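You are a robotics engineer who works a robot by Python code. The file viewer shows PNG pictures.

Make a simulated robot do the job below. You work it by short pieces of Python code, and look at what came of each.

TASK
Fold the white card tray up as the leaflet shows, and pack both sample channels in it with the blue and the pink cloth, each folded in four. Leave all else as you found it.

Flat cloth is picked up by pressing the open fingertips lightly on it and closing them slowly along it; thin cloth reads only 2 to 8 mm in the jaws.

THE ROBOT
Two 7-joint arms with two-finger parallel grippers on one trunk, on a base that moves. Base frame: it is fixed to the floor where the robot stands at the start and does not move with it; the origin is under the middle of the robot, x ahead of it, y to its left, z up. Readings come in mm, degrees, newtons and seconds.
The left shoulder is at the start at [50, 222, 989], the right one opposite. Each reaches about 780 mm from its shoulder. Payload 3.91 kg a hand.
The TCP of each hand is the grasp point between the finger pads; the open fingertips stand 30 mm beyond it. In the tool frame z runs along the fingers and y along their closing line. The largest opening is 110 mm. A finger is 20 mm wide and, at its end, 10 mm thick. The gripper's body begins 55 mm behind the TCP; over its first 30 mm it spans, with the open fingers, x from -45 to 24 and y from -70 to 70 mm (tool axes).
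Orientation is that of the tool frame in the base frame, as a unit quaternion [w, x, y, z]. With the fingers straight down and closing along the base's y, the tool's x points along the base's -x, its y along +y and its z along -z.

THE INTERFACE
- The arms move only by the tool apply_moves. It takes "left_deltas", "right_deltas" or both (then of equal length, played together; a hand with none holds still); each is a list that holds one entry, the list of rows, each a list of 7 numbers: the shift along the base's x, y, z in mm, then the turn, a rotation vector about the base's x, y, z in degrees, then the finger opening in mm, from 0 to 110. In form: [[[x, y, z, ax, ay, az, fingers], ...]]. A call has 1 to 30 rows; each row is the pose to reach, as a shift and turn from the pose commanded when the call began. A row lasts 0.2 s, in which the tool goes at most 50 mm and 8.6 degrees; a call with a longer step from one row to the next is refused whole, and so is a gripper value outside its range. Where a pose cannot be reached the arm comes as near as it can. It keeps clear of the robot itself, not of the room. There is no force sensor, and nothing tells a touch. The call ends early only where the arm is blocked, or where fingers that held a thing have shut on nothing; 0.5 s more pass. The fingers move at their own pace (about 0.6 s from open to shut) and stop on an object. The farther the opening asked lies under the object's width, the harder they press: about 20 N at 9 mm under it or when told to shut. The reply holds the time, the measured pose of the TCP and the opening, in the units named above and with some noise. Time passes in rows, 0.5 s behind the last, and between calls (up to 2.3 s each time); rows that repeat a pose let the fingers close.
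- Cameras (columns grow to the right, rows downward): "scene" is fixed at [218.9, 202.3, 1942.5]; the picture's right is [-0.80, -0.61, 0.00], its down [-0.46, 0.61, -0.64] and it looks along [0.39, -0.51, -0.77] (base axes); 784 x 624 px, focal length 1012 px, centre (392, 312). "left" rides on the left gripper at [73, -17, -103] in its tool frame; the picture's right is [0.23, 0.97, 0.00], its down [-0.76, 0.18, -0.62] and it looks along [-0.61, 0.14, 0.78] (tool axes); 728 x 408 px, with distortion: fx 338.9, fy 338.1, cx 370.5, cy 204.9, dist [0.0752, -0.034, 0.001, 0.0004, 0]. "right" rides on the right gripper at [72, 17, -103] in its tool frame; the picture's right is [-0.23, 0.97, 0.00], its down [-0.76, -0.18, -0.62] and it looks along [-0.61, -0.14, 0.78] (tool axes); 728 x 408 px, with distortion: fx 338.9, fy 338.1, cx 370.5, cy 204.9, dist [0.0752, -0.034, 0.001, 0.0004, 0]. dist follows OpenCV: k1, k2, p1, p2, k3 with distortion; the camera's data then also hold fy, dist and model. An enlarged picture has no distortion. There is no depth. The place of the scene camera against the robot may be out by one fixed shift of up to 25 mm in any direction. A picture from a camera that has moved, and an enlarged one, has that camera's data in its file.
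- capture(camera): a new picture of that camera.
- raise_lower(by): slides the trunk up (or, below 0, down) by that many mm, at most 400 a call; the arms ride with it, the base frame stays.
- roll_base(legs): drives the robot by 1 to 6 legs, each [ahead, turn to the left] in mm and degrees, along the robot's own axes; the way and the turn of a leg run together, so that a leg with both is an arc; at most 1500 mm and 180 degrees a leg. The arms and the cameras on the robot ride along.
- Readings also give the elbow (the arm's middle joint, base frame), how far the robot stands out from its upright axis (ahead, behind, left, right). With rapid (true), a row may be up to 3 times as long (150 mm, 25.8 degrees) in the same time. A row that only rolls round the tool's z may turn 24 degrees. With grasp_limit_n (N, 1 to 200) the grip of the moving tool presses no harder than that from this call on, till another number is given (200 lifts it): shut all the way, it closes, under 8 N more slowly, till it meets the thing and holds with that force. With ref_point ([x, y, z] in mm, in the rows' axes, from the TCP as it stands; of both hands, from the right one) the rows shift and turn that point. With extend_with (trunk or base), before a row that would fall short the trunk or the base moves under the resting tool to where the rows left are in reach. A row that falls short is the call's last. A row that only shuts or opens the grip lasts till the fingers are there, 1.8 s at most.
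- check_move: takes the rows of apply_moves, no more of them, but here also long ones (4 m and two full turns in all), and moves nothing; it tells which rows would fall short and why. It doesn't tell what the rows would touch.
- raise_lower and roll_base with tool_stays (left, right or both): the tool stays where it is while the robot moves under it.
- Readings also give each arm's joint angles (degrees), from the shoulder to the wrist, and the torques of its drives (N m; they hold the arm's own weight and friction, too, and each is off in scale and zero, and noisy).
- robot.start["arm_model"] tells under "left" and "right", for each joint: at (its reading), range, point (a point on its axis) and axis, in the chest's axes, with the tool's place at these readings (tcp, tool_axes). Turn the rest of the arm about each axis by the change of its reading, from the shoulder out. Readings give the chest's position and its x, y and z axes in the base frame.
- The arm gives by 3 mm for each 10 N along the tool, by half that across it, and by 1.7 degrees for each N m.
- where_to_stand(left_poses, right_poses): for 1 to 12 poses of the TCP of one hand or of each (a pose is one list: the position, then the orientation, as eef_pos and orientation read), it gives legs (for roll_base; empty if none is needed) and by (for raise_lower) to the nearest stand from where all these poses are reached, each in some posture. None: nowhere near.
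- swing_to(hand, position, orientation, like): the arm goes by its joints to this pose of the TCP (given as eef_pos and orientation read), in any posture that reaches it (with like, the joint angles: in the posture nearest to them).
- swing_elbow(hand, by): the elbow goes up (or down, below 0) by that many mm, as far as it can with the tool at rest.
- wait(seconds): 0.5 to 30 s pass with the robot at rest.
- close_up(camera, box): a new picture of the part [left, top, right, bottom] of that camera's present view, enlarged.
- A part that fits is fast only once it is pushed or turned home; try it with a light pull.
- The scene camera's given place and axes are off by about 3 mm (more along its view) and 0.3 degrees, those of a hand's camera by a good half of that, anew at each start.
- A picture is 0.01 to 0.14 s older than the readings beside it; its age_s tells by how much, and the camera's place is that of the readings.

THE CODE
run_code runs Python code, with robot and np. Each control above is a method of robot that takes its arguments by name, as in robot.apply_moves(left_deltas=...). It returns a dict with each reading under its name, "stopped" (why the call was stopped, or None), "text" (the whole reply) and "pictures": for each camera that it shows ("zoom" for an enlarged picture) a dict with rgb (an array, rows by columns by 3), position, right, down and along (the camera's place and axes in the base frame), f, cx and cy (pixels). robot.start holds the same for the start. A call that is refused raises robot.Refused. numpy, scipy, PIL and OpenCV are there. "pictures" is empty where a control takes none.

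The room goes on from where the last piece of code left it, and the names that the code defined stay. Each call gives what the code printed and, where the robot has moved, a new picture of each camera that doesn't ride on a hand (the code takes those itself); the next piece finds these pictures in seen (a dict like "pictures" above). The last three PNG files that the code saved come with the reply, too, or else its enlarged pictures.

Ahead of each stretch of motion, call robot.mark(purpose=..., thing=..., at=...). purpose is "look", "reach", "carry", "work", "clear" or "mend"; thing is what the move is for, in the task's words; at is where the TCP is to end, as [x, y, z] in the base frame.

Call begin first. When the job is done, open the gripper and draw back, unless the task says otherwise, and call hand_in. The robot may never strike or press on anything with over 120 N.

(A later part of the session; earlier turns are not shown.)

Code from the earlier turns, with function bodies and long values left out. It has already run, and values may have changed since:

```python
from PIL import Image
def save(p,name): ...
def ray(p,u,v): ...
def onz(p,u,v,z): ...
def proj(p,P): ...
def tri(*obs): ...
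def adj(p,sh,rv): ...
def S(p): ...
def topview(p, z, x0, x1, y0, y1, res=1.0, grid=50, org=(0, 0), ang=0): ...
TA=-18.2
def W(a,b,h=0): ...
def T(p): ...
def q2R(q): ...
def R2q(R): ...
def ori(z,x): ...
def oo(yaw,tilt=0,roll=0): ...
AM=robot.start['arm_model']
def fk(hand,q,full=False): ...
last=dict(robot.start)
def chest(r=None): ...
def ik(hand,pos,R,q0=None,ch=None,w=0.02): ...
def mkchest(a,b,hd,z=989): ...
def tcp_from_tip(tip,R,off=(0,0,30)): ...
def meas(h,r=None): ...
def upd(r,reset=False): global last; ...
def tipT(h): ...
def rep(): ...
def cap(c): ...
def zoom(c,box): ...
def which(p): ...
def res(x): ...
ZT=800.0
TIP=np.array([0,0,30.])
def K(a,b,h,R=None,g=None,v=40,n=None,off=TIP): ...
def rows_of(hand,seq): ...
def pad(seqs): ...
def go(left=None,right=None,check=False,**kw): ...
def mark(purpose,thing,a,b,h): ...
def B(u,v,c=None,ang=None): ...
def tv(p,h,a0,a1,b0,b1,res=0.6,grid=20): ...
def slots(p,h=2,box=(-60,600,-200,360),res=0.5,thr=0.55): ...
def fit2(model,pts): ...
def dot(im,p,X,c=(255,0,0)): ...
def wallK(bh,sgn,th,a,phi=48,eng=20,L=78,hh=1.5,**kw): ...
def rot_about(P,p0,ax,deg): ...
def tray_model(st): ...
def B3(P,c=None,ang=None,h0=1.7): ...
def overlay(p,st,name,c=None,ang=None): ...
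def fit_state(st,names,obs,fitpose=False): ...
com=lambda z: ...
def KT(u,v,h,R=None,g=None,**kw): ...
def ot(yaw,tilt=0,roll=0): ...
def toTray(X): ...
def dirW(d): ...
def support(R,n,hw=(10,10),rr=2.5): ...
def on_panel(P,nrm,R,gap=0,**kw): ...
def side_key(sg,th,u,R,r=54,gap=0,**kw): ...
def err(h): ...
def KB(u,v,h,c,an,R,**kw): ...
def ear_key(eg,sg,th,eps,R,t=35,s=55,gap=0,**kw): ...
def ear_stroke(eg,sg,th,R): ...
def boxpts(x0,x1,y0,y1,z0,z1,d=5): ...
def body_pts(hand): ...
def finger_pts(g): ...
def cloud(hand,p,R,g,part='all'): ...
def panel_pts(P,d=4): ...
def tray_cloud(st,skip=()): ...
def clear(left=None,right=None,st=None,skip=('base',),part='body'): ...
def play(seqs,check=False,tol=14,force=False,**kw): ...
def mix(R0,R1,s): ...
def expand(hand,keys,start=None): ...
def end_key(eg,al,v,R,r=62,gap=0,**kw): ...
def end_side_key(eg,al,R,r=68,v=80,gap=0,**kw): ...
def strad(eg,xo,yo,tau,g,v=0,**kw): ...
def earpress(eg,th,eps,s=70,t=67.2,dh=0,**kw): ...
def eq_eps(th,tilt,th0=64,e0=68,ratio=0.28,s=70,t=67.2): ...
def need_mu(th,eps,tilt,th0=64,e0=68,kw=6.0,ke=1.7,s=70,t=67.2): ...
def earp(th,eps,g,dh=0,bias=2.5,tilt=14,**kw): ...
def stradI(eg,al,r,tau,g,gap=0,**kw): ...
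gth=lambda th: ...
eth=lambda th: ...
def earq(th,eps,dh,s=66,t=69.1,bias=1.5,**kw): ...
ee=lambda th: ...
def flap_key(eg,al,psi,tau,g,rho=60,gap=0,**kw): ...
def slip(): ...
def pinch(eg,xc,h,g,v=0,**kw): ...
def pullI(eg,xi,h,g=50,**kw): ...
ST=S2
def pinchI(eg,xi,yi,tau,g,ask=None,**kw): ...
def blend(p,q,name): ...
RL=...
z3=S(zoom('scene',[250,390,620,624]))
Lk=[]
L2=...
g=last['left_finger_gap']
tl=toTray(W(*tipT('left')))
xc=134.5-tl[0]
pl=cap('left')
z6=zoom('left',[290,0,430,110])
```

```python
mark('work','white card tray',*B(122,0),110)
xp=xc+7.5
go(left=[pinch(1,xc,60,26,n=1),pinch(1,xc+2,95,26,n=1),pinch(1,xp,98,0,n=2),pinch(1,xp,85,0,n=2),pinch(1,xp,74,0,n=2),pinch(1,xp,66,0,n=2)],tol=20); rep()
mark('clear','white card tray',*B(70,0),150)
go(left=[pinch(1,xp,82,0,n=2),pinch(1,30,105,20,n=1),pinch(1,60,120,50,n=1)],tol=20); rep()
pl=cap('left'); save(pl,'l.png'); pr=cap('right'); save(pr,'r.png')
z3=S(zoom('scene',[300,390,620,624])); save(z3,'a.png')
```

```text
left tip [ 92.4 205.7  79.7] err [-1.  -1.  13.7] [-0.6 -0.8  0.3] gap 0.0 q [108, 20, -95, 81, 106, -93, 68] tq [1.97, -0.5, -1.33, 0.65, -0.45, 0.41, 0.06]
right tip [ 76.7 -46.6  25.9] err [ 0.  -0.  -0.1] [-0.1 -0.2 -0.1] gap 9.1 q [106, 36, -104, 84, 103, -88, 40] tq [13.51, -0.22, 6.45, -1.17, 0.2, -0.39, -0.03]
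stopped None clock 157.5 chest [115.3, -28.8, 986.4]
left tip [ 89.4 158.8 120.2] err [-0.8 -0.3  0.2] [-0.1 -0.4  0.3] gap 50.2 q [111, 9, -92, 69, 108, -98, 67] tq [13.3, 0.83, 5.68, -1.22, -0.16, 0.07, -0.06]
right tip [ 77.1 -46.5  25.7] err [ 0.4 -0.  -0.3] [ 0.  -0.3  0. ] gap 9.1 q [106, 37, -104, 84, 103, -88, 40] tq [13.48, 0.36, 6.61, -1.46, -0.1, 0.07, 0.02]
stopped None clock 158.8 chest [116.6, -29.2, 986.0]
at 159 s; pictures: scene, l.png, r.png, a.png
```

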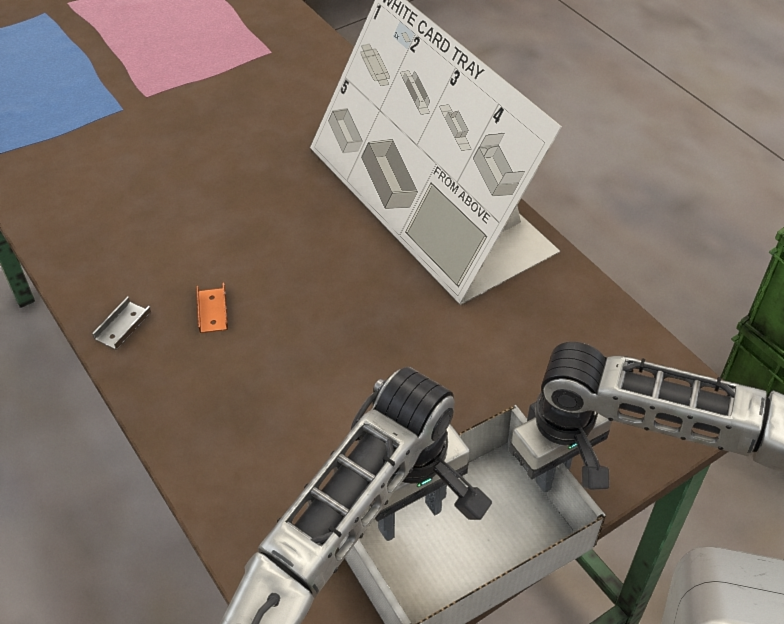

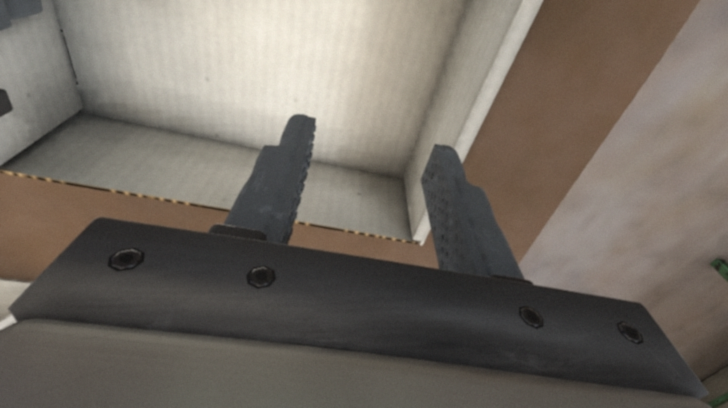

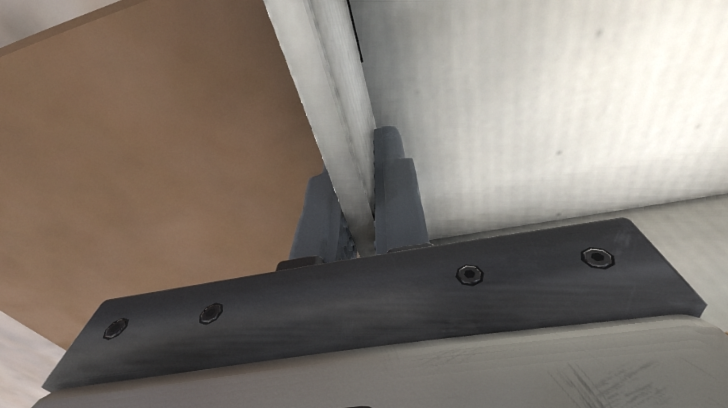

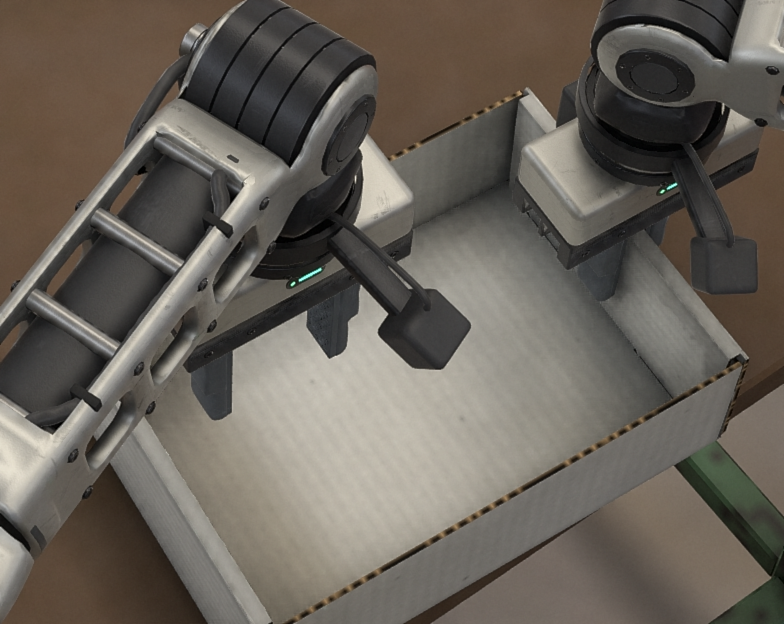

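```python
rep()
p=cap('scene'); save(p,'scene_now.png')
print(last.keys())
print(last['text'])
import inspect
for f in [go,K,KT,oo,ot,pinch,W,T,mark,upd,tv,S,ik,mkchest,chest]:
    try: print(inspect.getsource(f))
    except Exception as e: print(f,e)
```

```text
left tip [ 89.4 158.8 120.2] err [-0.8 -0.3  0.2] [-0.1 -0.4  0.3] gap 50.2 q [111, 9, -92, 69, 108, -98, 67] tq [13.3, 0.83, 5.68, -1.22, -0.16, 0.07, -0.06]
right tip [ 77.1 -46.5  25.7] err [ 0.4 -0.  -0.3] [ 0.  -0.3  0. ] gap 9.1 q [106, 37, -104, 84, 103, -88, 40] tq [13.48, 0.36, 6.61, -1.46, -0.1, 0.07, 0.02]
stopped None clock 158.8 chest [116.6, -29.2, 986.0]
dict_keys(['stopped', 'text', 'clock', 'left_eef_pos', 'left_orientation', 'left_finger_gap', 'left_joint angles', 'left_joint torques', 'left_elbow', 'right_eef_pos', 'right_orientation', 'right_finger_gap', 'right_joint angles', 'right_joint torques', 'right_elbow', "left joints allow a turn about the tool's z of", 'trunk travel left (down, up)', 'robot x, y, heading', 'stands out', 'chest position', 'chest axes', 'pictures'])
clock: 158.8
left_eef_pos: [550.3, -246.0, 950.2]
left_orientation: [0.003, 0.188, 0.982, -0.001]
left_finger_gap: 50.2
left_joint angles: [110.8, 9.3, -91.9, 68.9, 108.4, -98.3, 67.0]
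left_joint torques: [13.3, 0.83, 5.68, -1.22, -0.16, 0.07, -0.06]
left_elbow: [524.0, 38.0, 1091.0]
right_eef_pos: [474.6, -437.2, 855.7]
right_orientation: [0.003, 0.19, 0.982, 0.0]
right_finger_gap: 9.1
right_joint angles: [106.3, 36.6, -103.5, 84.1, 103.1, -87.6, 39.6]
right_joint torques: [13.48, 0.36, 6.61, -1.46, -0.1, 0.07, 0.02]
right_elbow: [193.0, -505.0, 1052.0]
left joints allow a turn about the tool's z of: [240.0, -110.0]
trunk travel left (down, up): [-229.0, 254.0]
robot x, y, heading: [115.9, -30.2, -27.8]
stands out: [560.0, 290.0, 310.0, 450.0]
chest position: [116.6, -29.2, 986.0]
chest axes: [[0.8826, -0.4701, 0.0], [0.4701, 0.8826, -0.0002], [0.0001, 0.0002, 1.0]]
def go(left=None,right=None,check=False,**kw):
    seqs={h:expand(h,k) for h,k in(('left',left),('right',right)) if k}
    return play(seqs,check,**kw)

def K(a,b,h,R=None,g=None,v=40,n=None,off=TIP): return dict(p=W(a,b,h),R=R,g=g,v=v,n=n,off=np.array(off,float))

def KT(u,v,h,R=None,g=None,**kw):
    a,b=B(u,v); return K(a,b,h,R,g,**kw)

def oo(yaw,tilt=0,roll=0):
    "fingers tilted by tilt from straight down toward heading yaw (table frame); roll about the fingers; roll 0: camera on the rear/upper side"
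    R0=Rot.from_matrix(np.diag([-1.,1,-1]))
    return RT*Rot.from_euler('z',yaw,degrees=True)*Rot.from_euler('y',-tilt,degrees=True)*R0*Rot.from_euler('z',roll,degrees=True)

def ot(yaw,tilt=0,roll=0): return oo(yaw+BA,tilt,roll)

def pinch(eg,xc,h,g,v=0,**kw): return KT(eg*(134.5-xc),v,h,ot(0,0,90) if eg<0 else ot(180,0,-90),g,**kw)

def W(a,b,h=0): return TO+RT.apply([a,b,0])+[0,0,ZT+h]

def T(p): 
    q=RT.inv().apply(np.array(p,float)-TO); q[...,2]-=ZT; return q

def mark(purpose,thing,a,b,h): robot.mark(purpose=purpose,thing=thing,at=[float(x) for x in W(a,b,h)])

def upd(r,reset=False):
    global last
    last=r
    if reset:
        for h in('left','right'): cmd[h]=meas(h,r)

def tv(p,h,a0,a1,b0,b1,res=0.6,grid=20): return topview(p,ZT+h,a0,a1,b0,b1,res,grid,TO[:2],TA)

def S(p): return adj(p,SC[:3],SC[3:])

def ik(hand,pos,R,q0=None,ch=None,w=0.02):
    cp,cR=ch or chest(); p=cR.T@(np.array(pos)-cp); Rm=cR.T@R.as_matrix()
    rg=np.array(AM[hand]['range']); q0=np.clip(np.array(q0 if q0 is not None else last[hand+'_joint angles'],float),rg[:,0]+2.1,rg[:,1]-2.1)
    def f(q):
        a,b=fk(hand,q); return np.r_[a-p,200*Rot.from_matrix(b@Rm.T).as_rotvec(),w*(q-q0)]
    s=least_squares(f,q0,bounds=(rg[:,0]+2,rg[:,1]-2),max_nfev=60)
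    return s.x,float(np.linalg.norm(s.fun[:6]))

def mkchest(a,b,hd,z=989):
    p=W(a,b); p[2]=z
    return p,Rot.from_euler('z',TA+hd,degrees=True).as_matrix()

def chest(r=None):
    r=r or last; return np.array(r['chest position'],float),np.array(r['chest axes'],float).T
at 159 s; pictures: scene_now.png
```

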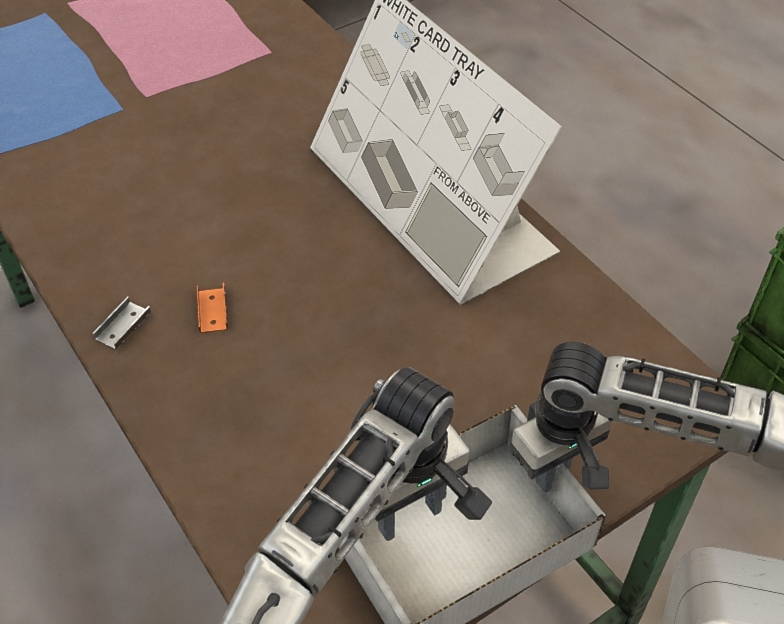

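```python
z1=zoom('scene',[300,0,580,310]); save(z1,'leaf.png')
z2=zoom('scene',[80,265,250,365]); save(z2,'chan.png')
z3=zoom('scene',[0,0,290,170]); save(z3,'cloth.png')
```

```text
at 159 s; pictures: leaf.png, chan.png, cloth.png
```

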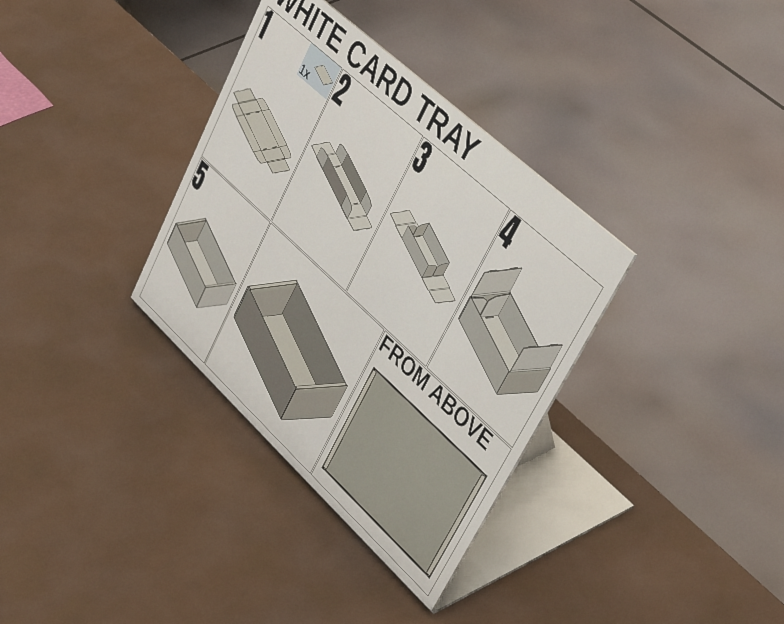

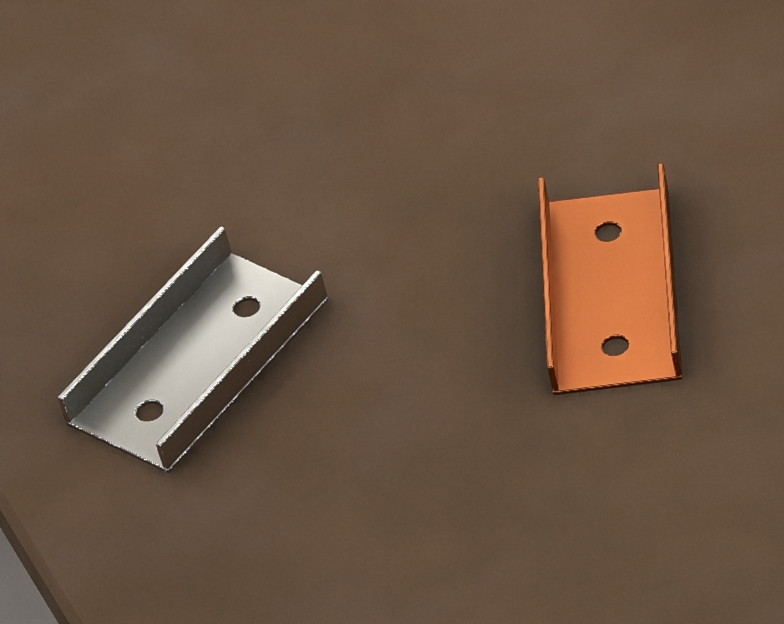

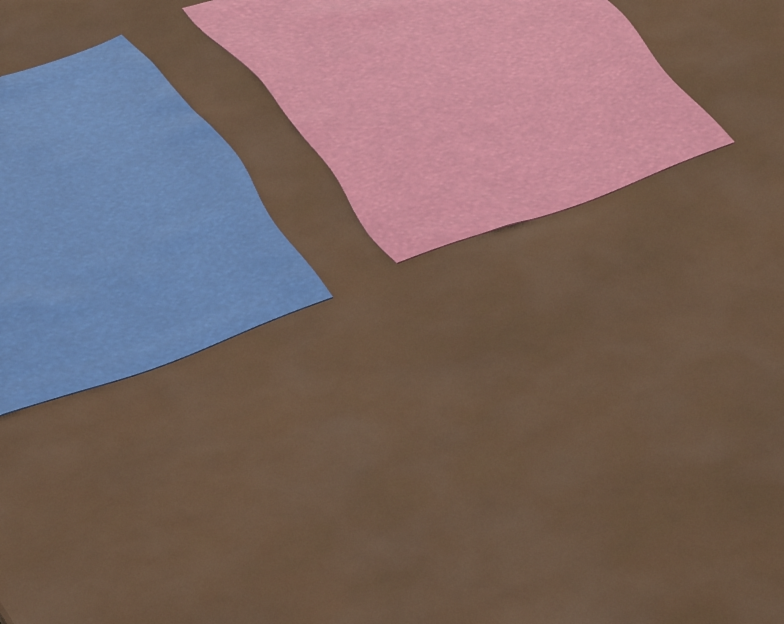

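```python
Z2=S(z2); Z3=S(z3)
for n,pts in [('silver',[(231,253),(327,298),(167,471),(68,423)]),('orange',[(544,205),(666,190),(682,379),(553,394)])]:
    P=np.array([T(onz(Z2,u,v,ZT))[:2] for u,v in pts]); print(n,P.round(1),P.mean(0).round(1),[round(np.linalg.norm(P[i]-P[(i+1)%4]),1) for i in range(4)])
    d=(P[0]-P[3])+(P[1]-P[2]); print('axis',np.degrees(np.arctan2(d[1],d[0])))
# height
for (ub,vb),(ut,vt) in [((68,423),(59,399)),((167,471),(158,445)),((553,394),(549,367)),((682,379),(678,352))]:
    P=onz(Z2,ub,vb,ZT); hs=np.arange(5,40,0.25); e=[np.linalg.norm(proj(Z2,P+[0,0,h])-[ut,vt]) for h in hs]; print(hs[np.argmin(e)],round(min(e),1))
for n,pts in [('blue',[(333,297),(122,35),(0,415),(0,76)]),('pink',[(397,263),(735,142),(183,8),(608,0)])]:
    print(n,[T(onz(Z3,u,v,ZT+1))[:2].round(0) for u,v in pts])
print(robot.start['stands out'] if 'stands out' in robot.start else robot.start.keys())
print(robot.start['text'][:1500])
pl=cap('left'); pr=cap('right'); save(pl,'l.png'); save(pr,'r.png')
Image.fromarray(tv(S(p),0,-100,1600,-450,700,2.0,100)).save('top.png')
```

```text
silver [[673.2 254. ]
 [638.6 236.9]
 [603.  308.2]
 [637.9 325.7]] [638.2 281.2] [np.float64(38.6), np.float64(79.7), np.float64(39.0), np.float64(79.9)]
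axis -63.61295668237474
orange [[634.7 161.7]
 [618.1 126.1]
 [545.3 159.7]
 [562.8 195.9]] [590.2 160.8] [np.float64(39.3), np.float64(80.1), np.float64(40.2), np.float64(79.5)]
axis -25.103946710288515
12.0 0.6
13.0 0.4
13.25 2.0
13.25 1.1
blue [array([1089.,   73.]), array([1449.,   72.]), array([1101.,  294.]), array([1450.,  163.])]
pink [array([1098.,   23.]), array([1087., -228.]), array([1456.,   23.]), array([1290., -238.])]
[450.0, 290.0, 290.0, 530.0]
clock: 0.0
left_eef_pos: [401.6, -31.2, 988.3]
left_orientation: [-0.002, 0.003, 1.0, 0.0]
left_finger_gap: 109.8
left_joint angles: [118.9, 7.1, -90.8, 80.3, 118.2, -97.3, 74.6]
left_joint torques: [10.95, 2.2, 5.52, -2.17, -0.12, 0.0, -0.05]
left_elbow: [311.0, 239.0, 1133.0]
right_eef_pos: [271.9, -377.8, 1005.4]
right_orientation: [0.0, 0.0, 1.0, 0.0]
right_finger_gap: 109.8
right_joint angles: [23.3, 127.7, -2.9, 116.8, 131.6, -93.8, 19.3]
right_joint torques: [2.47, 8.53, 5.11, -3.88, -0.13, 0.05, 0.02]
right_elbow: [-3.0, -458.0, 1163.0]
trunk travel left (down, up): [-231.0, 252.0]
robot x, y, heading: [1.1, -3.3, 0.0]
stands out: [450.0, 290.0, 290.0, 530.0]
chest position: [-0.0, 0.0, 988.8]
chest axes: [[1.0, 0.0, 0.0], [0.0, 1.0, 0.0], [0.0, 0.0, 1.0]]
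at 159 s; pictures: l.png, r.png, top.png
```

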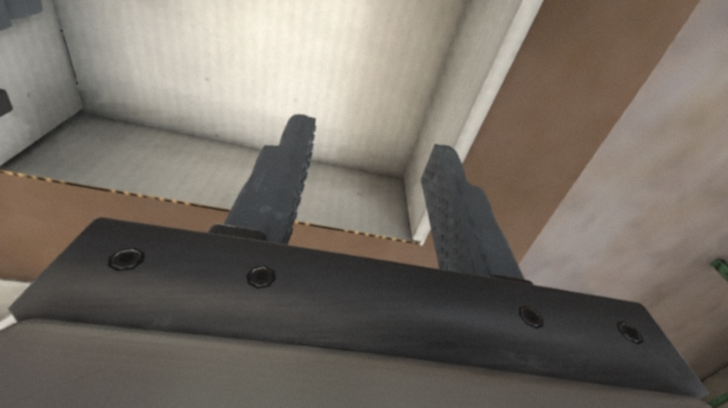

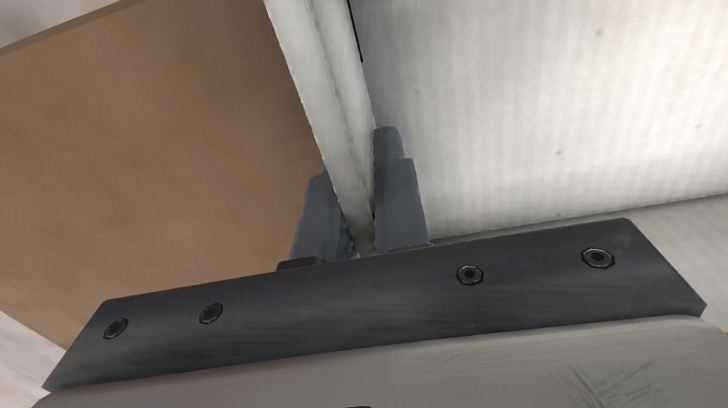

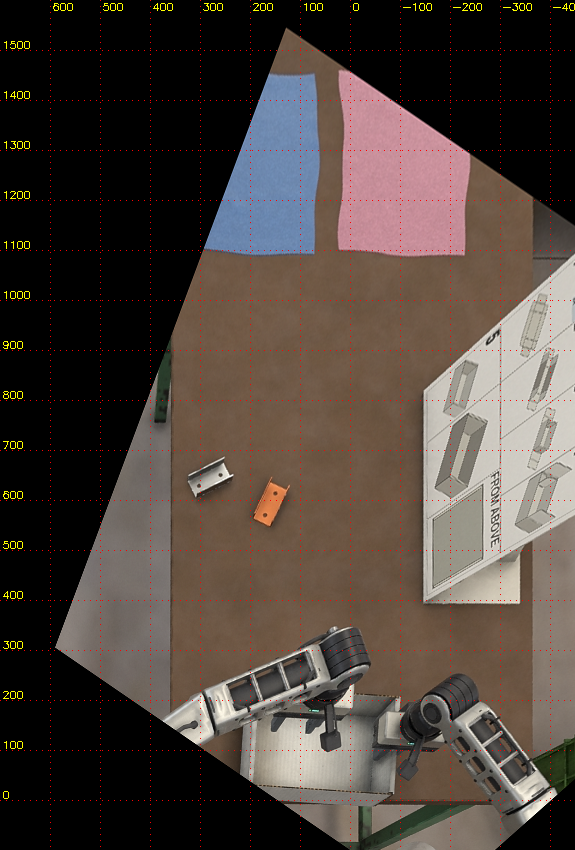

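```python
def pose_T():
    x,y,hd=last['robot x, y, heading']; q=T(np.array([x,y,0.])); return q[0],q[1],hd-TA
def rel(ah,lf):
    a,b,hd=pose_T(); t=np.radians(hd); return a+ah*np.cos(t)-lf*np.sin(t), b+ah*np.sin(t)+lf*np.cos(t)
print(pose_T())
hd=pose_T()[2]
t=tipT('right'); la,lb=rel(330,270)
Lk=[K(80,190,170,n=2),K(la,lb,210,oo(hd),50,v=45)]
Rk=[1,K(t[0],t[1],40,n=2),K(t[0],t[1],100,v=20)]
clear(Lk,Rk)
go(left=Lk,right=Rk,check=True)
mark('carry','white card tray',t[0],t[1],130)
go(left=Lk,right=Rk); rep()
pl=cap('left'); pr=cap('right'); save(pl,'l.png'); save(pr,'r.png')
```

```text
(np.float64(-390.9056830544926), np.float64(228.11882201103128), -9.600000000000001)
hand-hand [103, 121, 153, 177, 206, 238, 276, 313, 352]
left body height 230 body-tray []
right body height 111 body-tray []
9 rows; every row is in reach
left tip [-21.3 439.  209.9] err [-0.9  0.1 -0.1] [-0.7 -0.3  0.1] gap 50.2 q [137, 61, -96, 109, 124, -113, 55] tq [7.35, -5.42, 4.92, -2.55, -0.05, -0.05, -0.01]
right tip [ 77.4 -47.   99. ] err [ 0.3 -0.5 -1. ] [-0.1  0.1 -0.1] gap 9.1 q [112, 34, -100, 79, 108, -96, 38] tq [14.49, -0.37, 6.55, -1.8, -0.05, 0.11, 0.03]
stopped None clock 161.0 chest [116.5, -29.4, 986.7]
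at 161 s; pictures: scene, l.png, r.png
```

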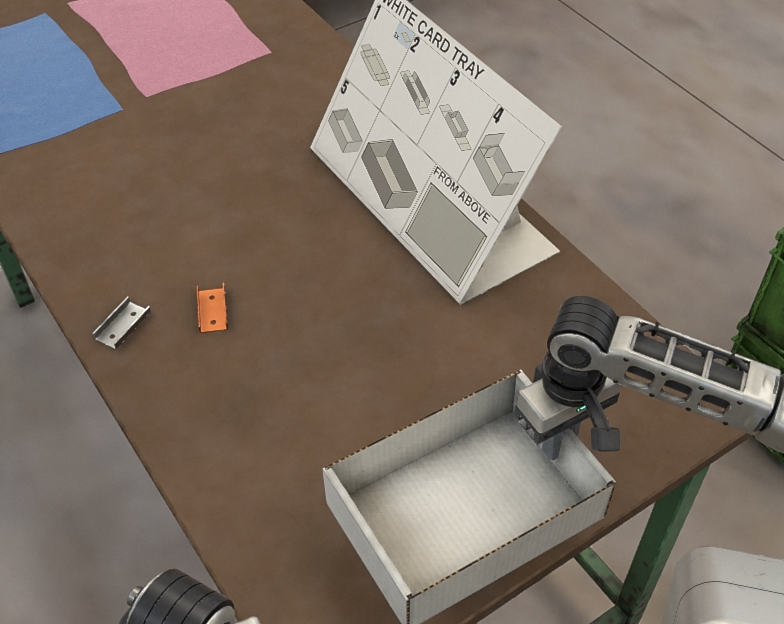

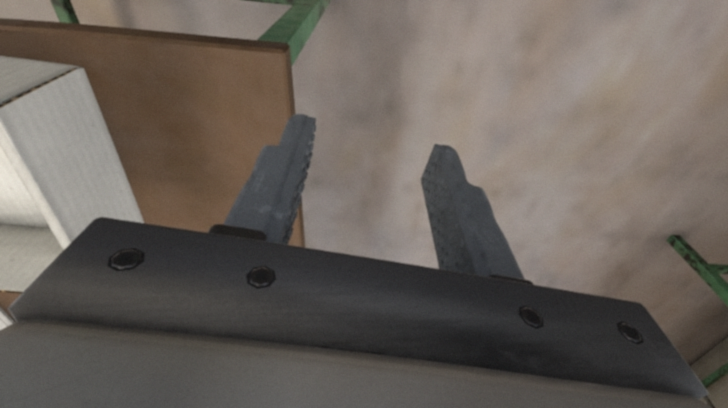

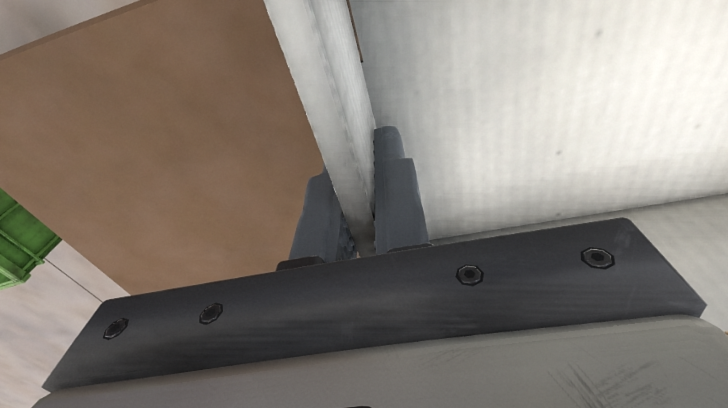

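```python
print('leg foot',T(onz(pl,675,240,0)).round(0), T(onz(pl,712,268,0)).round(0),T(onz(pl,728,300,0)).round(0))
zz=zoom('left',[560,180,728,408]); save(zz,'z.png')
Image.fromarray(tv(pl,-800,-400,2000,-200,2200,3.0,200)).save('floor.png')
zt=zoom('scene',[300,350,640,624]); save(zt,'z2.png')
```

```text
leg foot [ 927. 1853. -800.] [1092. 2133. -800.] [1324. 2377. -800.]
at 161 s; pictures: z.png, floor.png, z2.png
```

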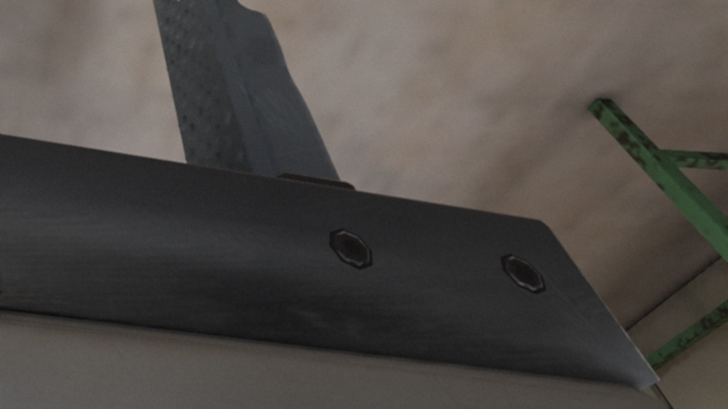

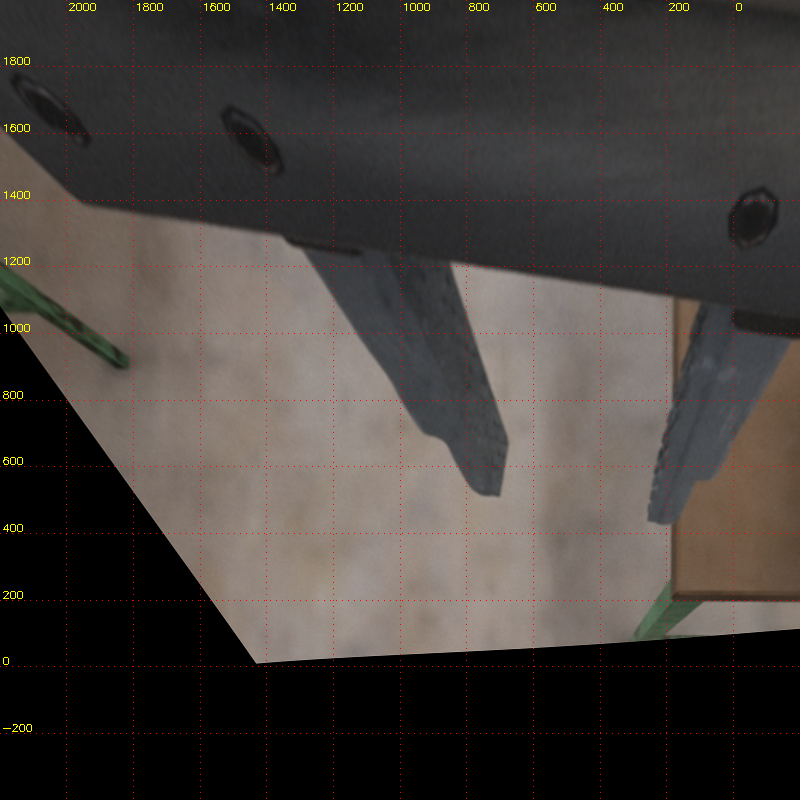

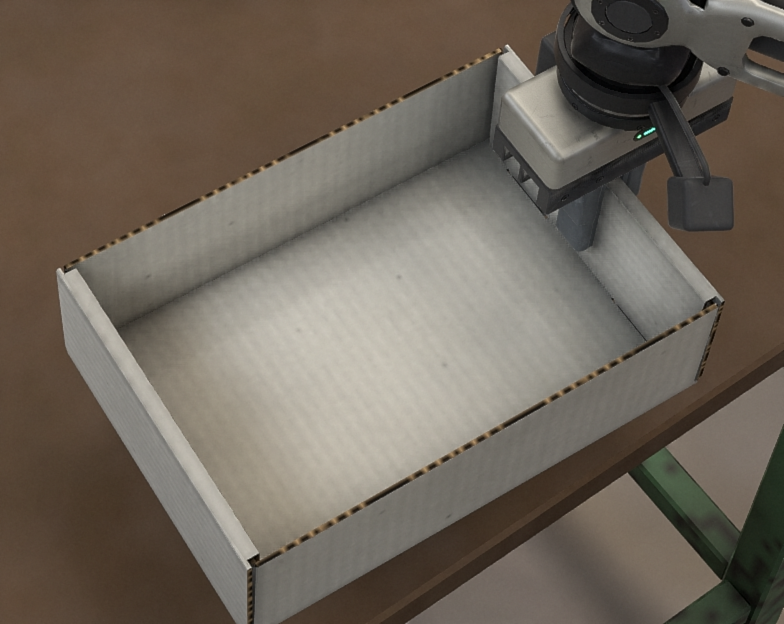

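```python
mark('carry','white card tray',749,200,130)
r=robot.roll_base(legs=[[0,95]]); upd(r,True); rep(); print(pose_T())
pl=cap('left'); pr=cap('right'); save(pl,'l.png'); save(pr,'r.png')
Image.fromarray(tv(pl,-800,-1600,600,200,2400,3.0,200)).save('floor.png')
```

```text
left tip [-645.3  569.6  209.9] err [0. 0. 0.] [-0.  0.  0.] gap 50.2 q [136, 61, -96, 109, 124, -113, 55] tq [6.66, -5.39, 4.71, -2.21, -0.14, 0.03, -0.07]
right tip [-176.8  728.2   99.1] err [0. 0. 0.] [ 0.  0. -0.] gap 9.1 q [112, 34, -100, 79, 108, -97, 38] tq [13.78, -0.17, 6.57, -2.0, 0.02, 0.08, 0.01]
stopped None clock 165.4 chest [116.6, -29.2, 986.8]
(np.float64(-394.3594093910301), np.float64(226.45696329492253), 87.7)
at 165 s; pictures: scene, l.png, r.png, floor.png
```

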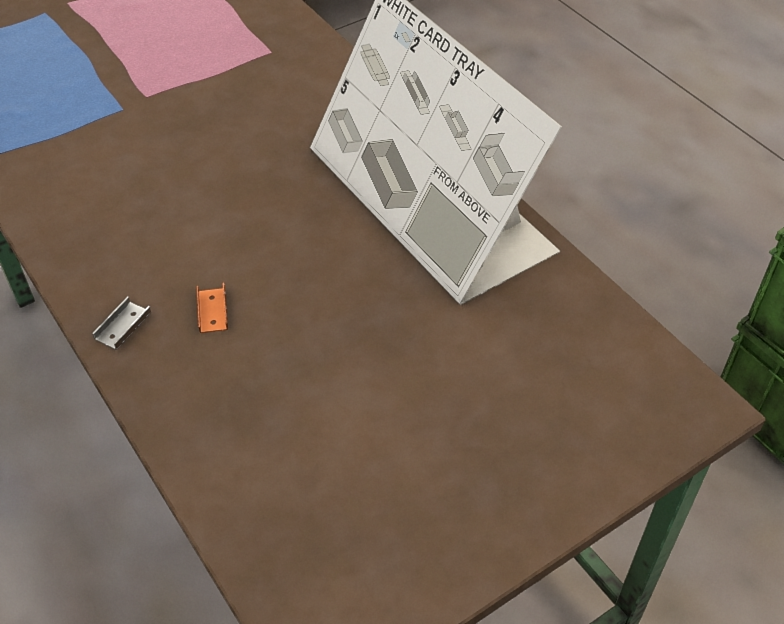

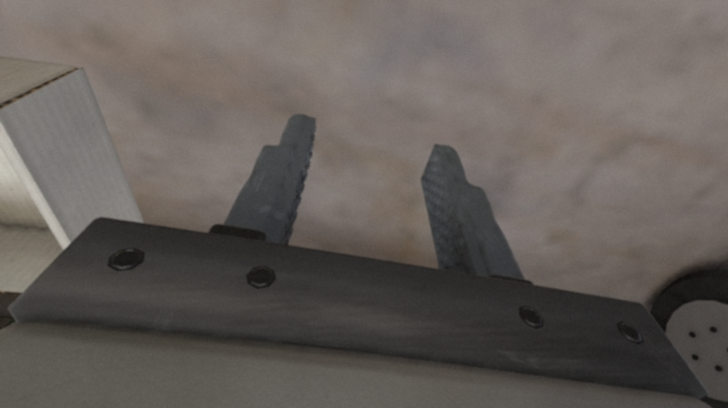

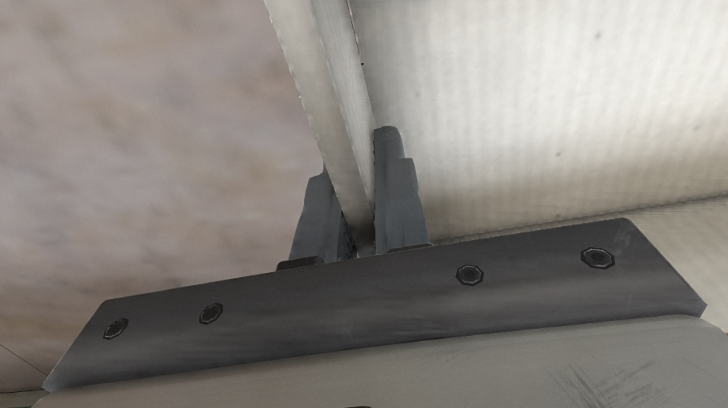

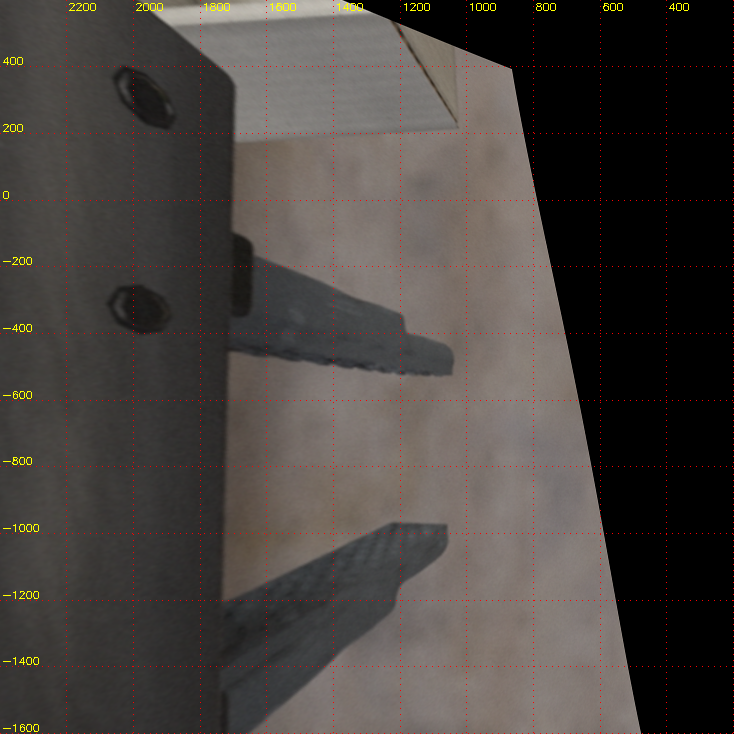

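```python
r=robot.roll_base(legs=[[866,-86],[430,0]]); upd(r,True); rep(); print(pose_T())
pl=cap('left'); pr=cap('right'); save(pl,'l.png'); save(pr,'r.png')
Image.fromarray(np.hstack([tv(pl,-800,600,2400,-400,1600,4.0,200),tv(pr,-800,600,2400,-400,1600,4.0,200)])).save('floor.png')
```

```text
left tip [ 934.  1064.7  210. ] err [0. 0. 0.] [-0.  0. -0.] gap 50.2 q [136, 61, -96, 109, 124, -113, 55] tq [7.23, -4.28, 4.72, -1.94, -0.16, 0.09, -0.02]
right tip [1122.6  607.5   99.2] err [0. 0. 0.] [-0.  0.  0.] gap 9.1 q [112, 34, -100, 78, 107, -97, 37] tq [14.64, 0.43, 6.51, -1.69, -0.08, 0.16, 0.03]
stopped None clock 172.3 chest [1242.8, 189.9, 986.8]
(np.float64(611.9790457548767), np.float64(789.0152391157919), 1.3000000000000007)
at 172 s; pictures: scene, l.png, r.png, floor.png
```

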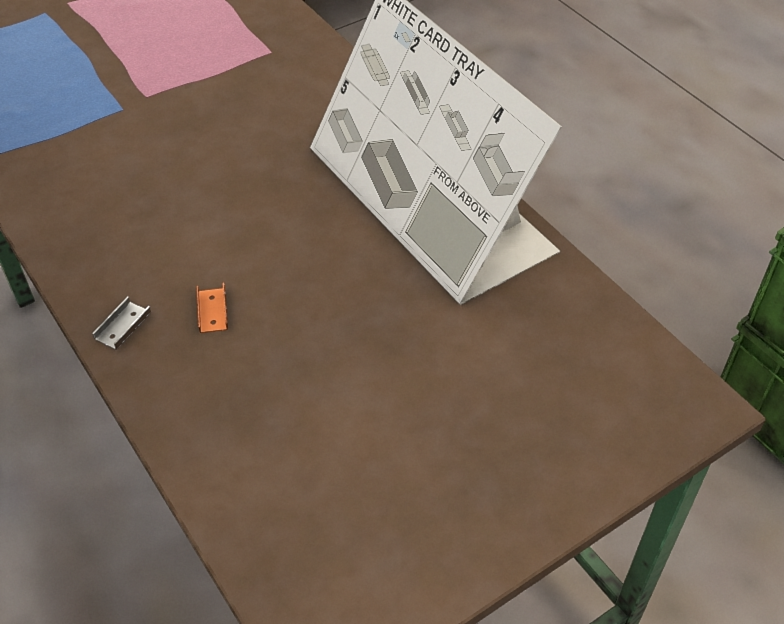

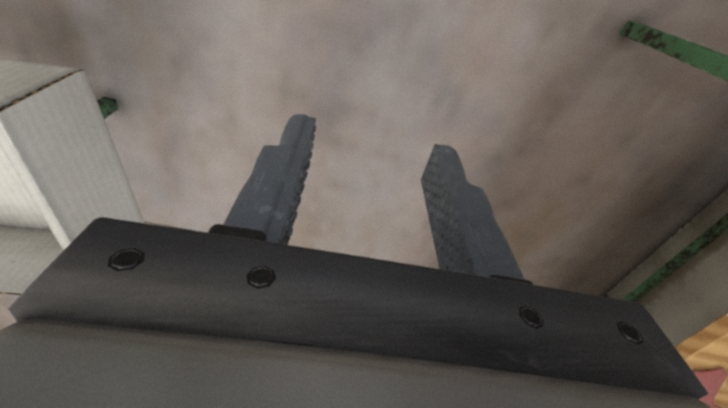

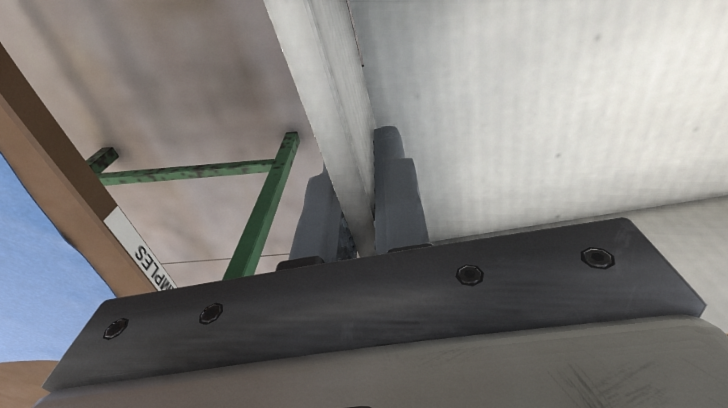

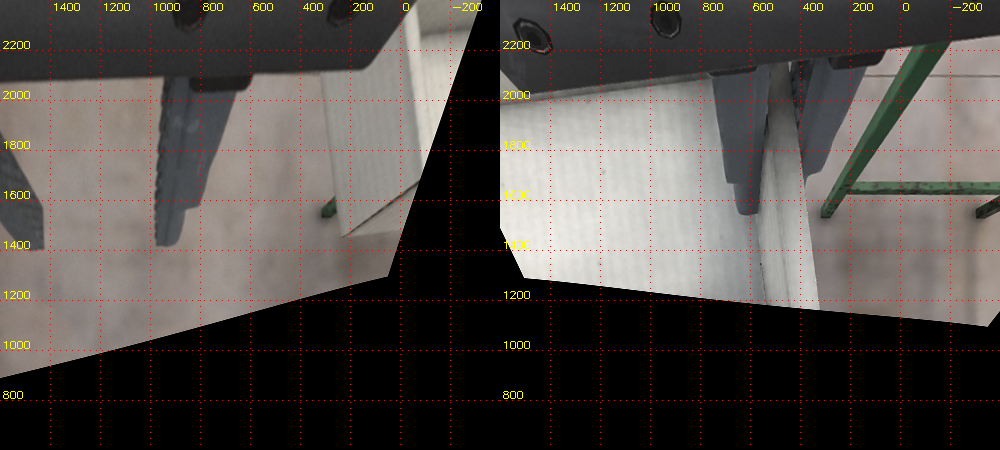

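```python
Image.fromarray(tv(pr,0,1050,1650,50,450,1.0,50)).save('t.png')
def reach(hand,a,b,h,R,ch,q0):
    q,e=ik(hand,W(a,b,h)-R.apply(TIP),R,q0,ch); return round(e,1),q
QL=last['left_joint angles']; QR=last['right_joint angles']
poses={'bl near L':('left',1425,310,0,oo(-90,0)),'bl near R':('right',1125,310,0,oo(-90,0)),
'bl far L-20':('left',1425,82,5,oo(-90,-20)),'bl far R-20':('right',1125,82,5,oo(-90,-20)),
'bl far L0':('left',1425,82,5,oo(-90,0)),'bl far R0':('right',1125,82,5,oo(-90,0)),
'pk near L':('left',1425,12,0,oo(-90,0)),'pk near R':('right',1125,12,0,oo(-90,0)),
'pk far L35':('left',1425,-218,0,oo(-90,35)),'pk far R35':('right',1125,-218,0,oo(-90,35)),
'tray L':('left',965,200,10,oo(-90,0)),'tray R':('right',749,200,26,oo(-90,0)),
'orange':('right',590,161,3,oo(-115+90,0)),'orange2':('right',590,161,3,oo(155,0)),'silver':('right',638,281,3,oo(-63.6,0))}
for st in [(1150,610,986),(1170,560,986),(1170,560,1060),(1180,530,1040)]:
    ch=mkchest(st[0],st[1],-90,st[2])
    print(st,{k:reach(*v,ch,QL if v[0]=='left' else QR)[0] for k,v in poses.items()})
```

```text
(1150, 610, 986) {'bl near L': 0.0, 'bl near R': 0.0, 'bl far L-20': 0.0, 'bl far R-20': 0.7, 'bl far L0': 0.0, 'bl far R0': 0.0, 'pk near L': 0.0, 'pk near R': 0.1, 'pk far L35': 54.4, 'pk far R35': 76.4, 'tray L': 5.7, 'tray R': 0.0, 'orange': 0.0, 'orange2': 0.0, 'silver': 0.0}
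(1170, 560, 986) {'bl near L': 17.0, 'bl near R': 0.0, 'bl far L-20': 0.0, 'bl far R-20': 0.0, 'bl far L0': 0.0, 'bl far R0': 0.0, 'pk near L': 0.0, 'pk near R': 0.0, 'pk far L35': 12.5, 'pk far R35': 32.2, 'tray L': 11.7, 'tray R': 0.0, 'orange': 0.0, 'orange2': 0.0, 'silver': 0.0}
(1170, 560, 1060) {'bl near L': 16.1, 'bl near R': 0.0, 'bl far L-20': 0.0, 'bl far R-20': 0.0, 'bl far L0': 0.0, 'bl far R0': 0.0, 'pk near L': 0.0, 'pk near R': 0.0, 'pk far L35': 17.3, 'pk far R35': 37.5, 'tray L': 11.5, 'tray R': 0.0, 'orange': 0.0, 'orange2': 0.0, 'silver': 0.0}
(1180, 530, 1040) {'bl near L': 40.6, 'bl near R': 0.0, 'bl far L-20': 0.0, 'bl far R-20': 0.0, 'bl far L0': 0.0, 'bl far R0': 0.0, 'pk near L': 0.0, 'pk near R': 0.0, 'pk far L35': 0.1, 'pk far R35': 9.5, 'tray L': 16.9, 'tray R': 0.0, 'orange': 0.0, 'orange2': 0.0, 'silver': 0.0}
at 172 s; pictures: t.png
```

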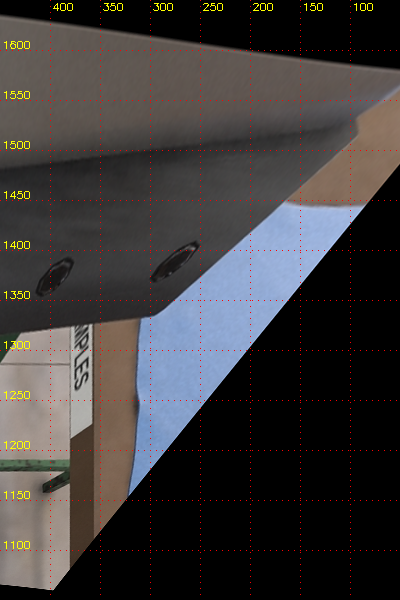

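```python
print(AM['left']['range'],AM['right']['range'])
def track(hand,pts,ch,q0,steps=4):
    q=np.array(q0,float); out=[]; prev=None
    for name,a,b,h,R in pts:
        P=W(a,b,h); worst=0
        for s in (np.linspace(0,1,steps+1)[1:] if prev else [1]):
            Pi=P if not prev else prev[0]+(P-prev[0])*s; Ri=R if not prev else mix(prev[1],R,s)
            q,e=ik(hand,Pi-Ri.apply(TIP),Ri,q,ch); worst=max(worst,e)
        prev=(P,R); print(f'  {name:10s} e={worst:.1f}',q.round().astype(int))
for st in [(1150,610,986),(1120,600,986),(1120,600,1060)]:
    ch=mkchest(st[0],st[1],-90,st[2]); print(st)
    track('left',[('now',st[0]+270,st[1]-330,210,oo(-90)),('near',1425,310,0,oo(-90,0)),('mid',1425,197,115,oo(-90,-10)),('far',1425,82,5,oo(-90,-25)),('endL',1430,135,0,oo(-90,0)),('endR',1110,135,5,oo(-90,0)),('q',1260,135,0,oo(180,0)),('over',975,200,120,oo(180,0)),('tray',975,200,10,oo(180,0))],ch,QL)
```

```text
[[-66.0, 170.0], [-23.0, 147.0], [-147.0, 147.0], [2.0, 144.0], [-164.0, 164.0], [-115.0, 115.0], [-172.0, 172.0]] [[-66.0, 170.0], [-23.0, 147.0], [-147.0, 147.0], [2.0, 144.0], [-164.0, 164.0], [-115.0, 115.0], [-172.0, 172.0]]
(1150, 610, 986)
  now        e=0.0 [ 138   60  -99  109  125 -113   54]
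  near       e=0.0 [ 120   77 -114  136   98  -89   58]
  mid        e=0.0 [ 122   52 -107   94  117 -105   41]
  far        e=0.0 [  98   20 -112   32  115 -111   11]
  endL       e=0.0 [ 109   52 -111   94  102  -84   39]
  endR       e=0.0 [ 104    2 -104   71  108  -83   66]
  q          e=0.0 [ 102   29 -101   90  101  -85  -30]
  over       e=6.4 [113 -21 -90  49 112 -96 -19]
  tray       e=3.6 [100 -21 -94  55 102 -89 -15]
(1120, 600, 986)
  now        e=0.0 [ 138   60  -99  109  125 -113   54]
  near       e=0.0 [ 121   84 -114  136   97  -93   51]
  mid        e=0.0 [ 124   57 -108   95  115 -107   38]
  far        e=0.0 [  99   26 -113   38  114 -110   10]
  endL       e=0.0 [ 110   57 -111   95  100  -85   36]
  endR       e=0.0 [ 105    8 -104   79  107  -82   67]
  q          e=0.0 [ 103   35 -102   95  100  -85  -31]
  over       e=0.0 [114 -15 -91  59 113 -96 -15]
  tray       e=0.0 [104 -13 -99  67 107 -85 -11]
(1120, 600, 1060)
  now        e=0.0 [ 130   66 -100  119  117 -105   55]
  near       e=0.0 [ 109   84 -119  136   84  -81   52]
  mid        e=0.0 [ 116   59 -110  100  109  -98   39]
  far        e=0.0 [  91   25 -112   36  113 -103    9]
  endL       e=0.0 [ 101   57 -113   95   95  -76   36]
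  endR       e=0.0 [  97    8 -106   79   99  -77   69]
  q          e=0.0 [  97   34 -107   95   95  -77  -30]
  over       e=0.0 [106 -13 -94  66 108 -89 -11]
  tray       e=0.0 [  96  -14 -103   68  101  -79  -10]
at 172 s; pictures: none, as the robot has not moved
```

```python
r=robot.roll_base(legs=[[298,0],[312,-91]]); upd(r,True); rep(); print(pose_T()); print(r['stands out'])
pl=cap('left'); pr=cap('right'); save(pl,'l.png'); save(pr,'r.png')
Image.fromarray(tv(pl,1,1000,1650,-300,400,1.0,50)).save('t.png')
```

```text
left tip [1368.9  262.7  209.8] err [0. 0. 0.] [ 0. -0.  0.] gap 50.2 q [136, 61, -96, 109, 124, -113, 55] tq [7.28, -4.32, 4.75, -2.08, -0.13, 0.07, -0.03]
right tip [904.8  91.2  99.2] err [0. 0. 0.] [ 0. -0. -0.] gap 9.1 q [112, 34, -100, 79, 107, -97, 38] tq [14.62, 0.34, 6.69, -1.69, -0.02, 0.09, 0.02]
stopped None clock 178.3 chest [1651.8, -148.1, 986.8]
(np.float64(1105.7199077424523), np.float64(591.0225846970845), -91.0)
[560.0, 290.0, 540.0, 440.0]
at 178 s; pictures: scene, l.png, r.png, t.png
```

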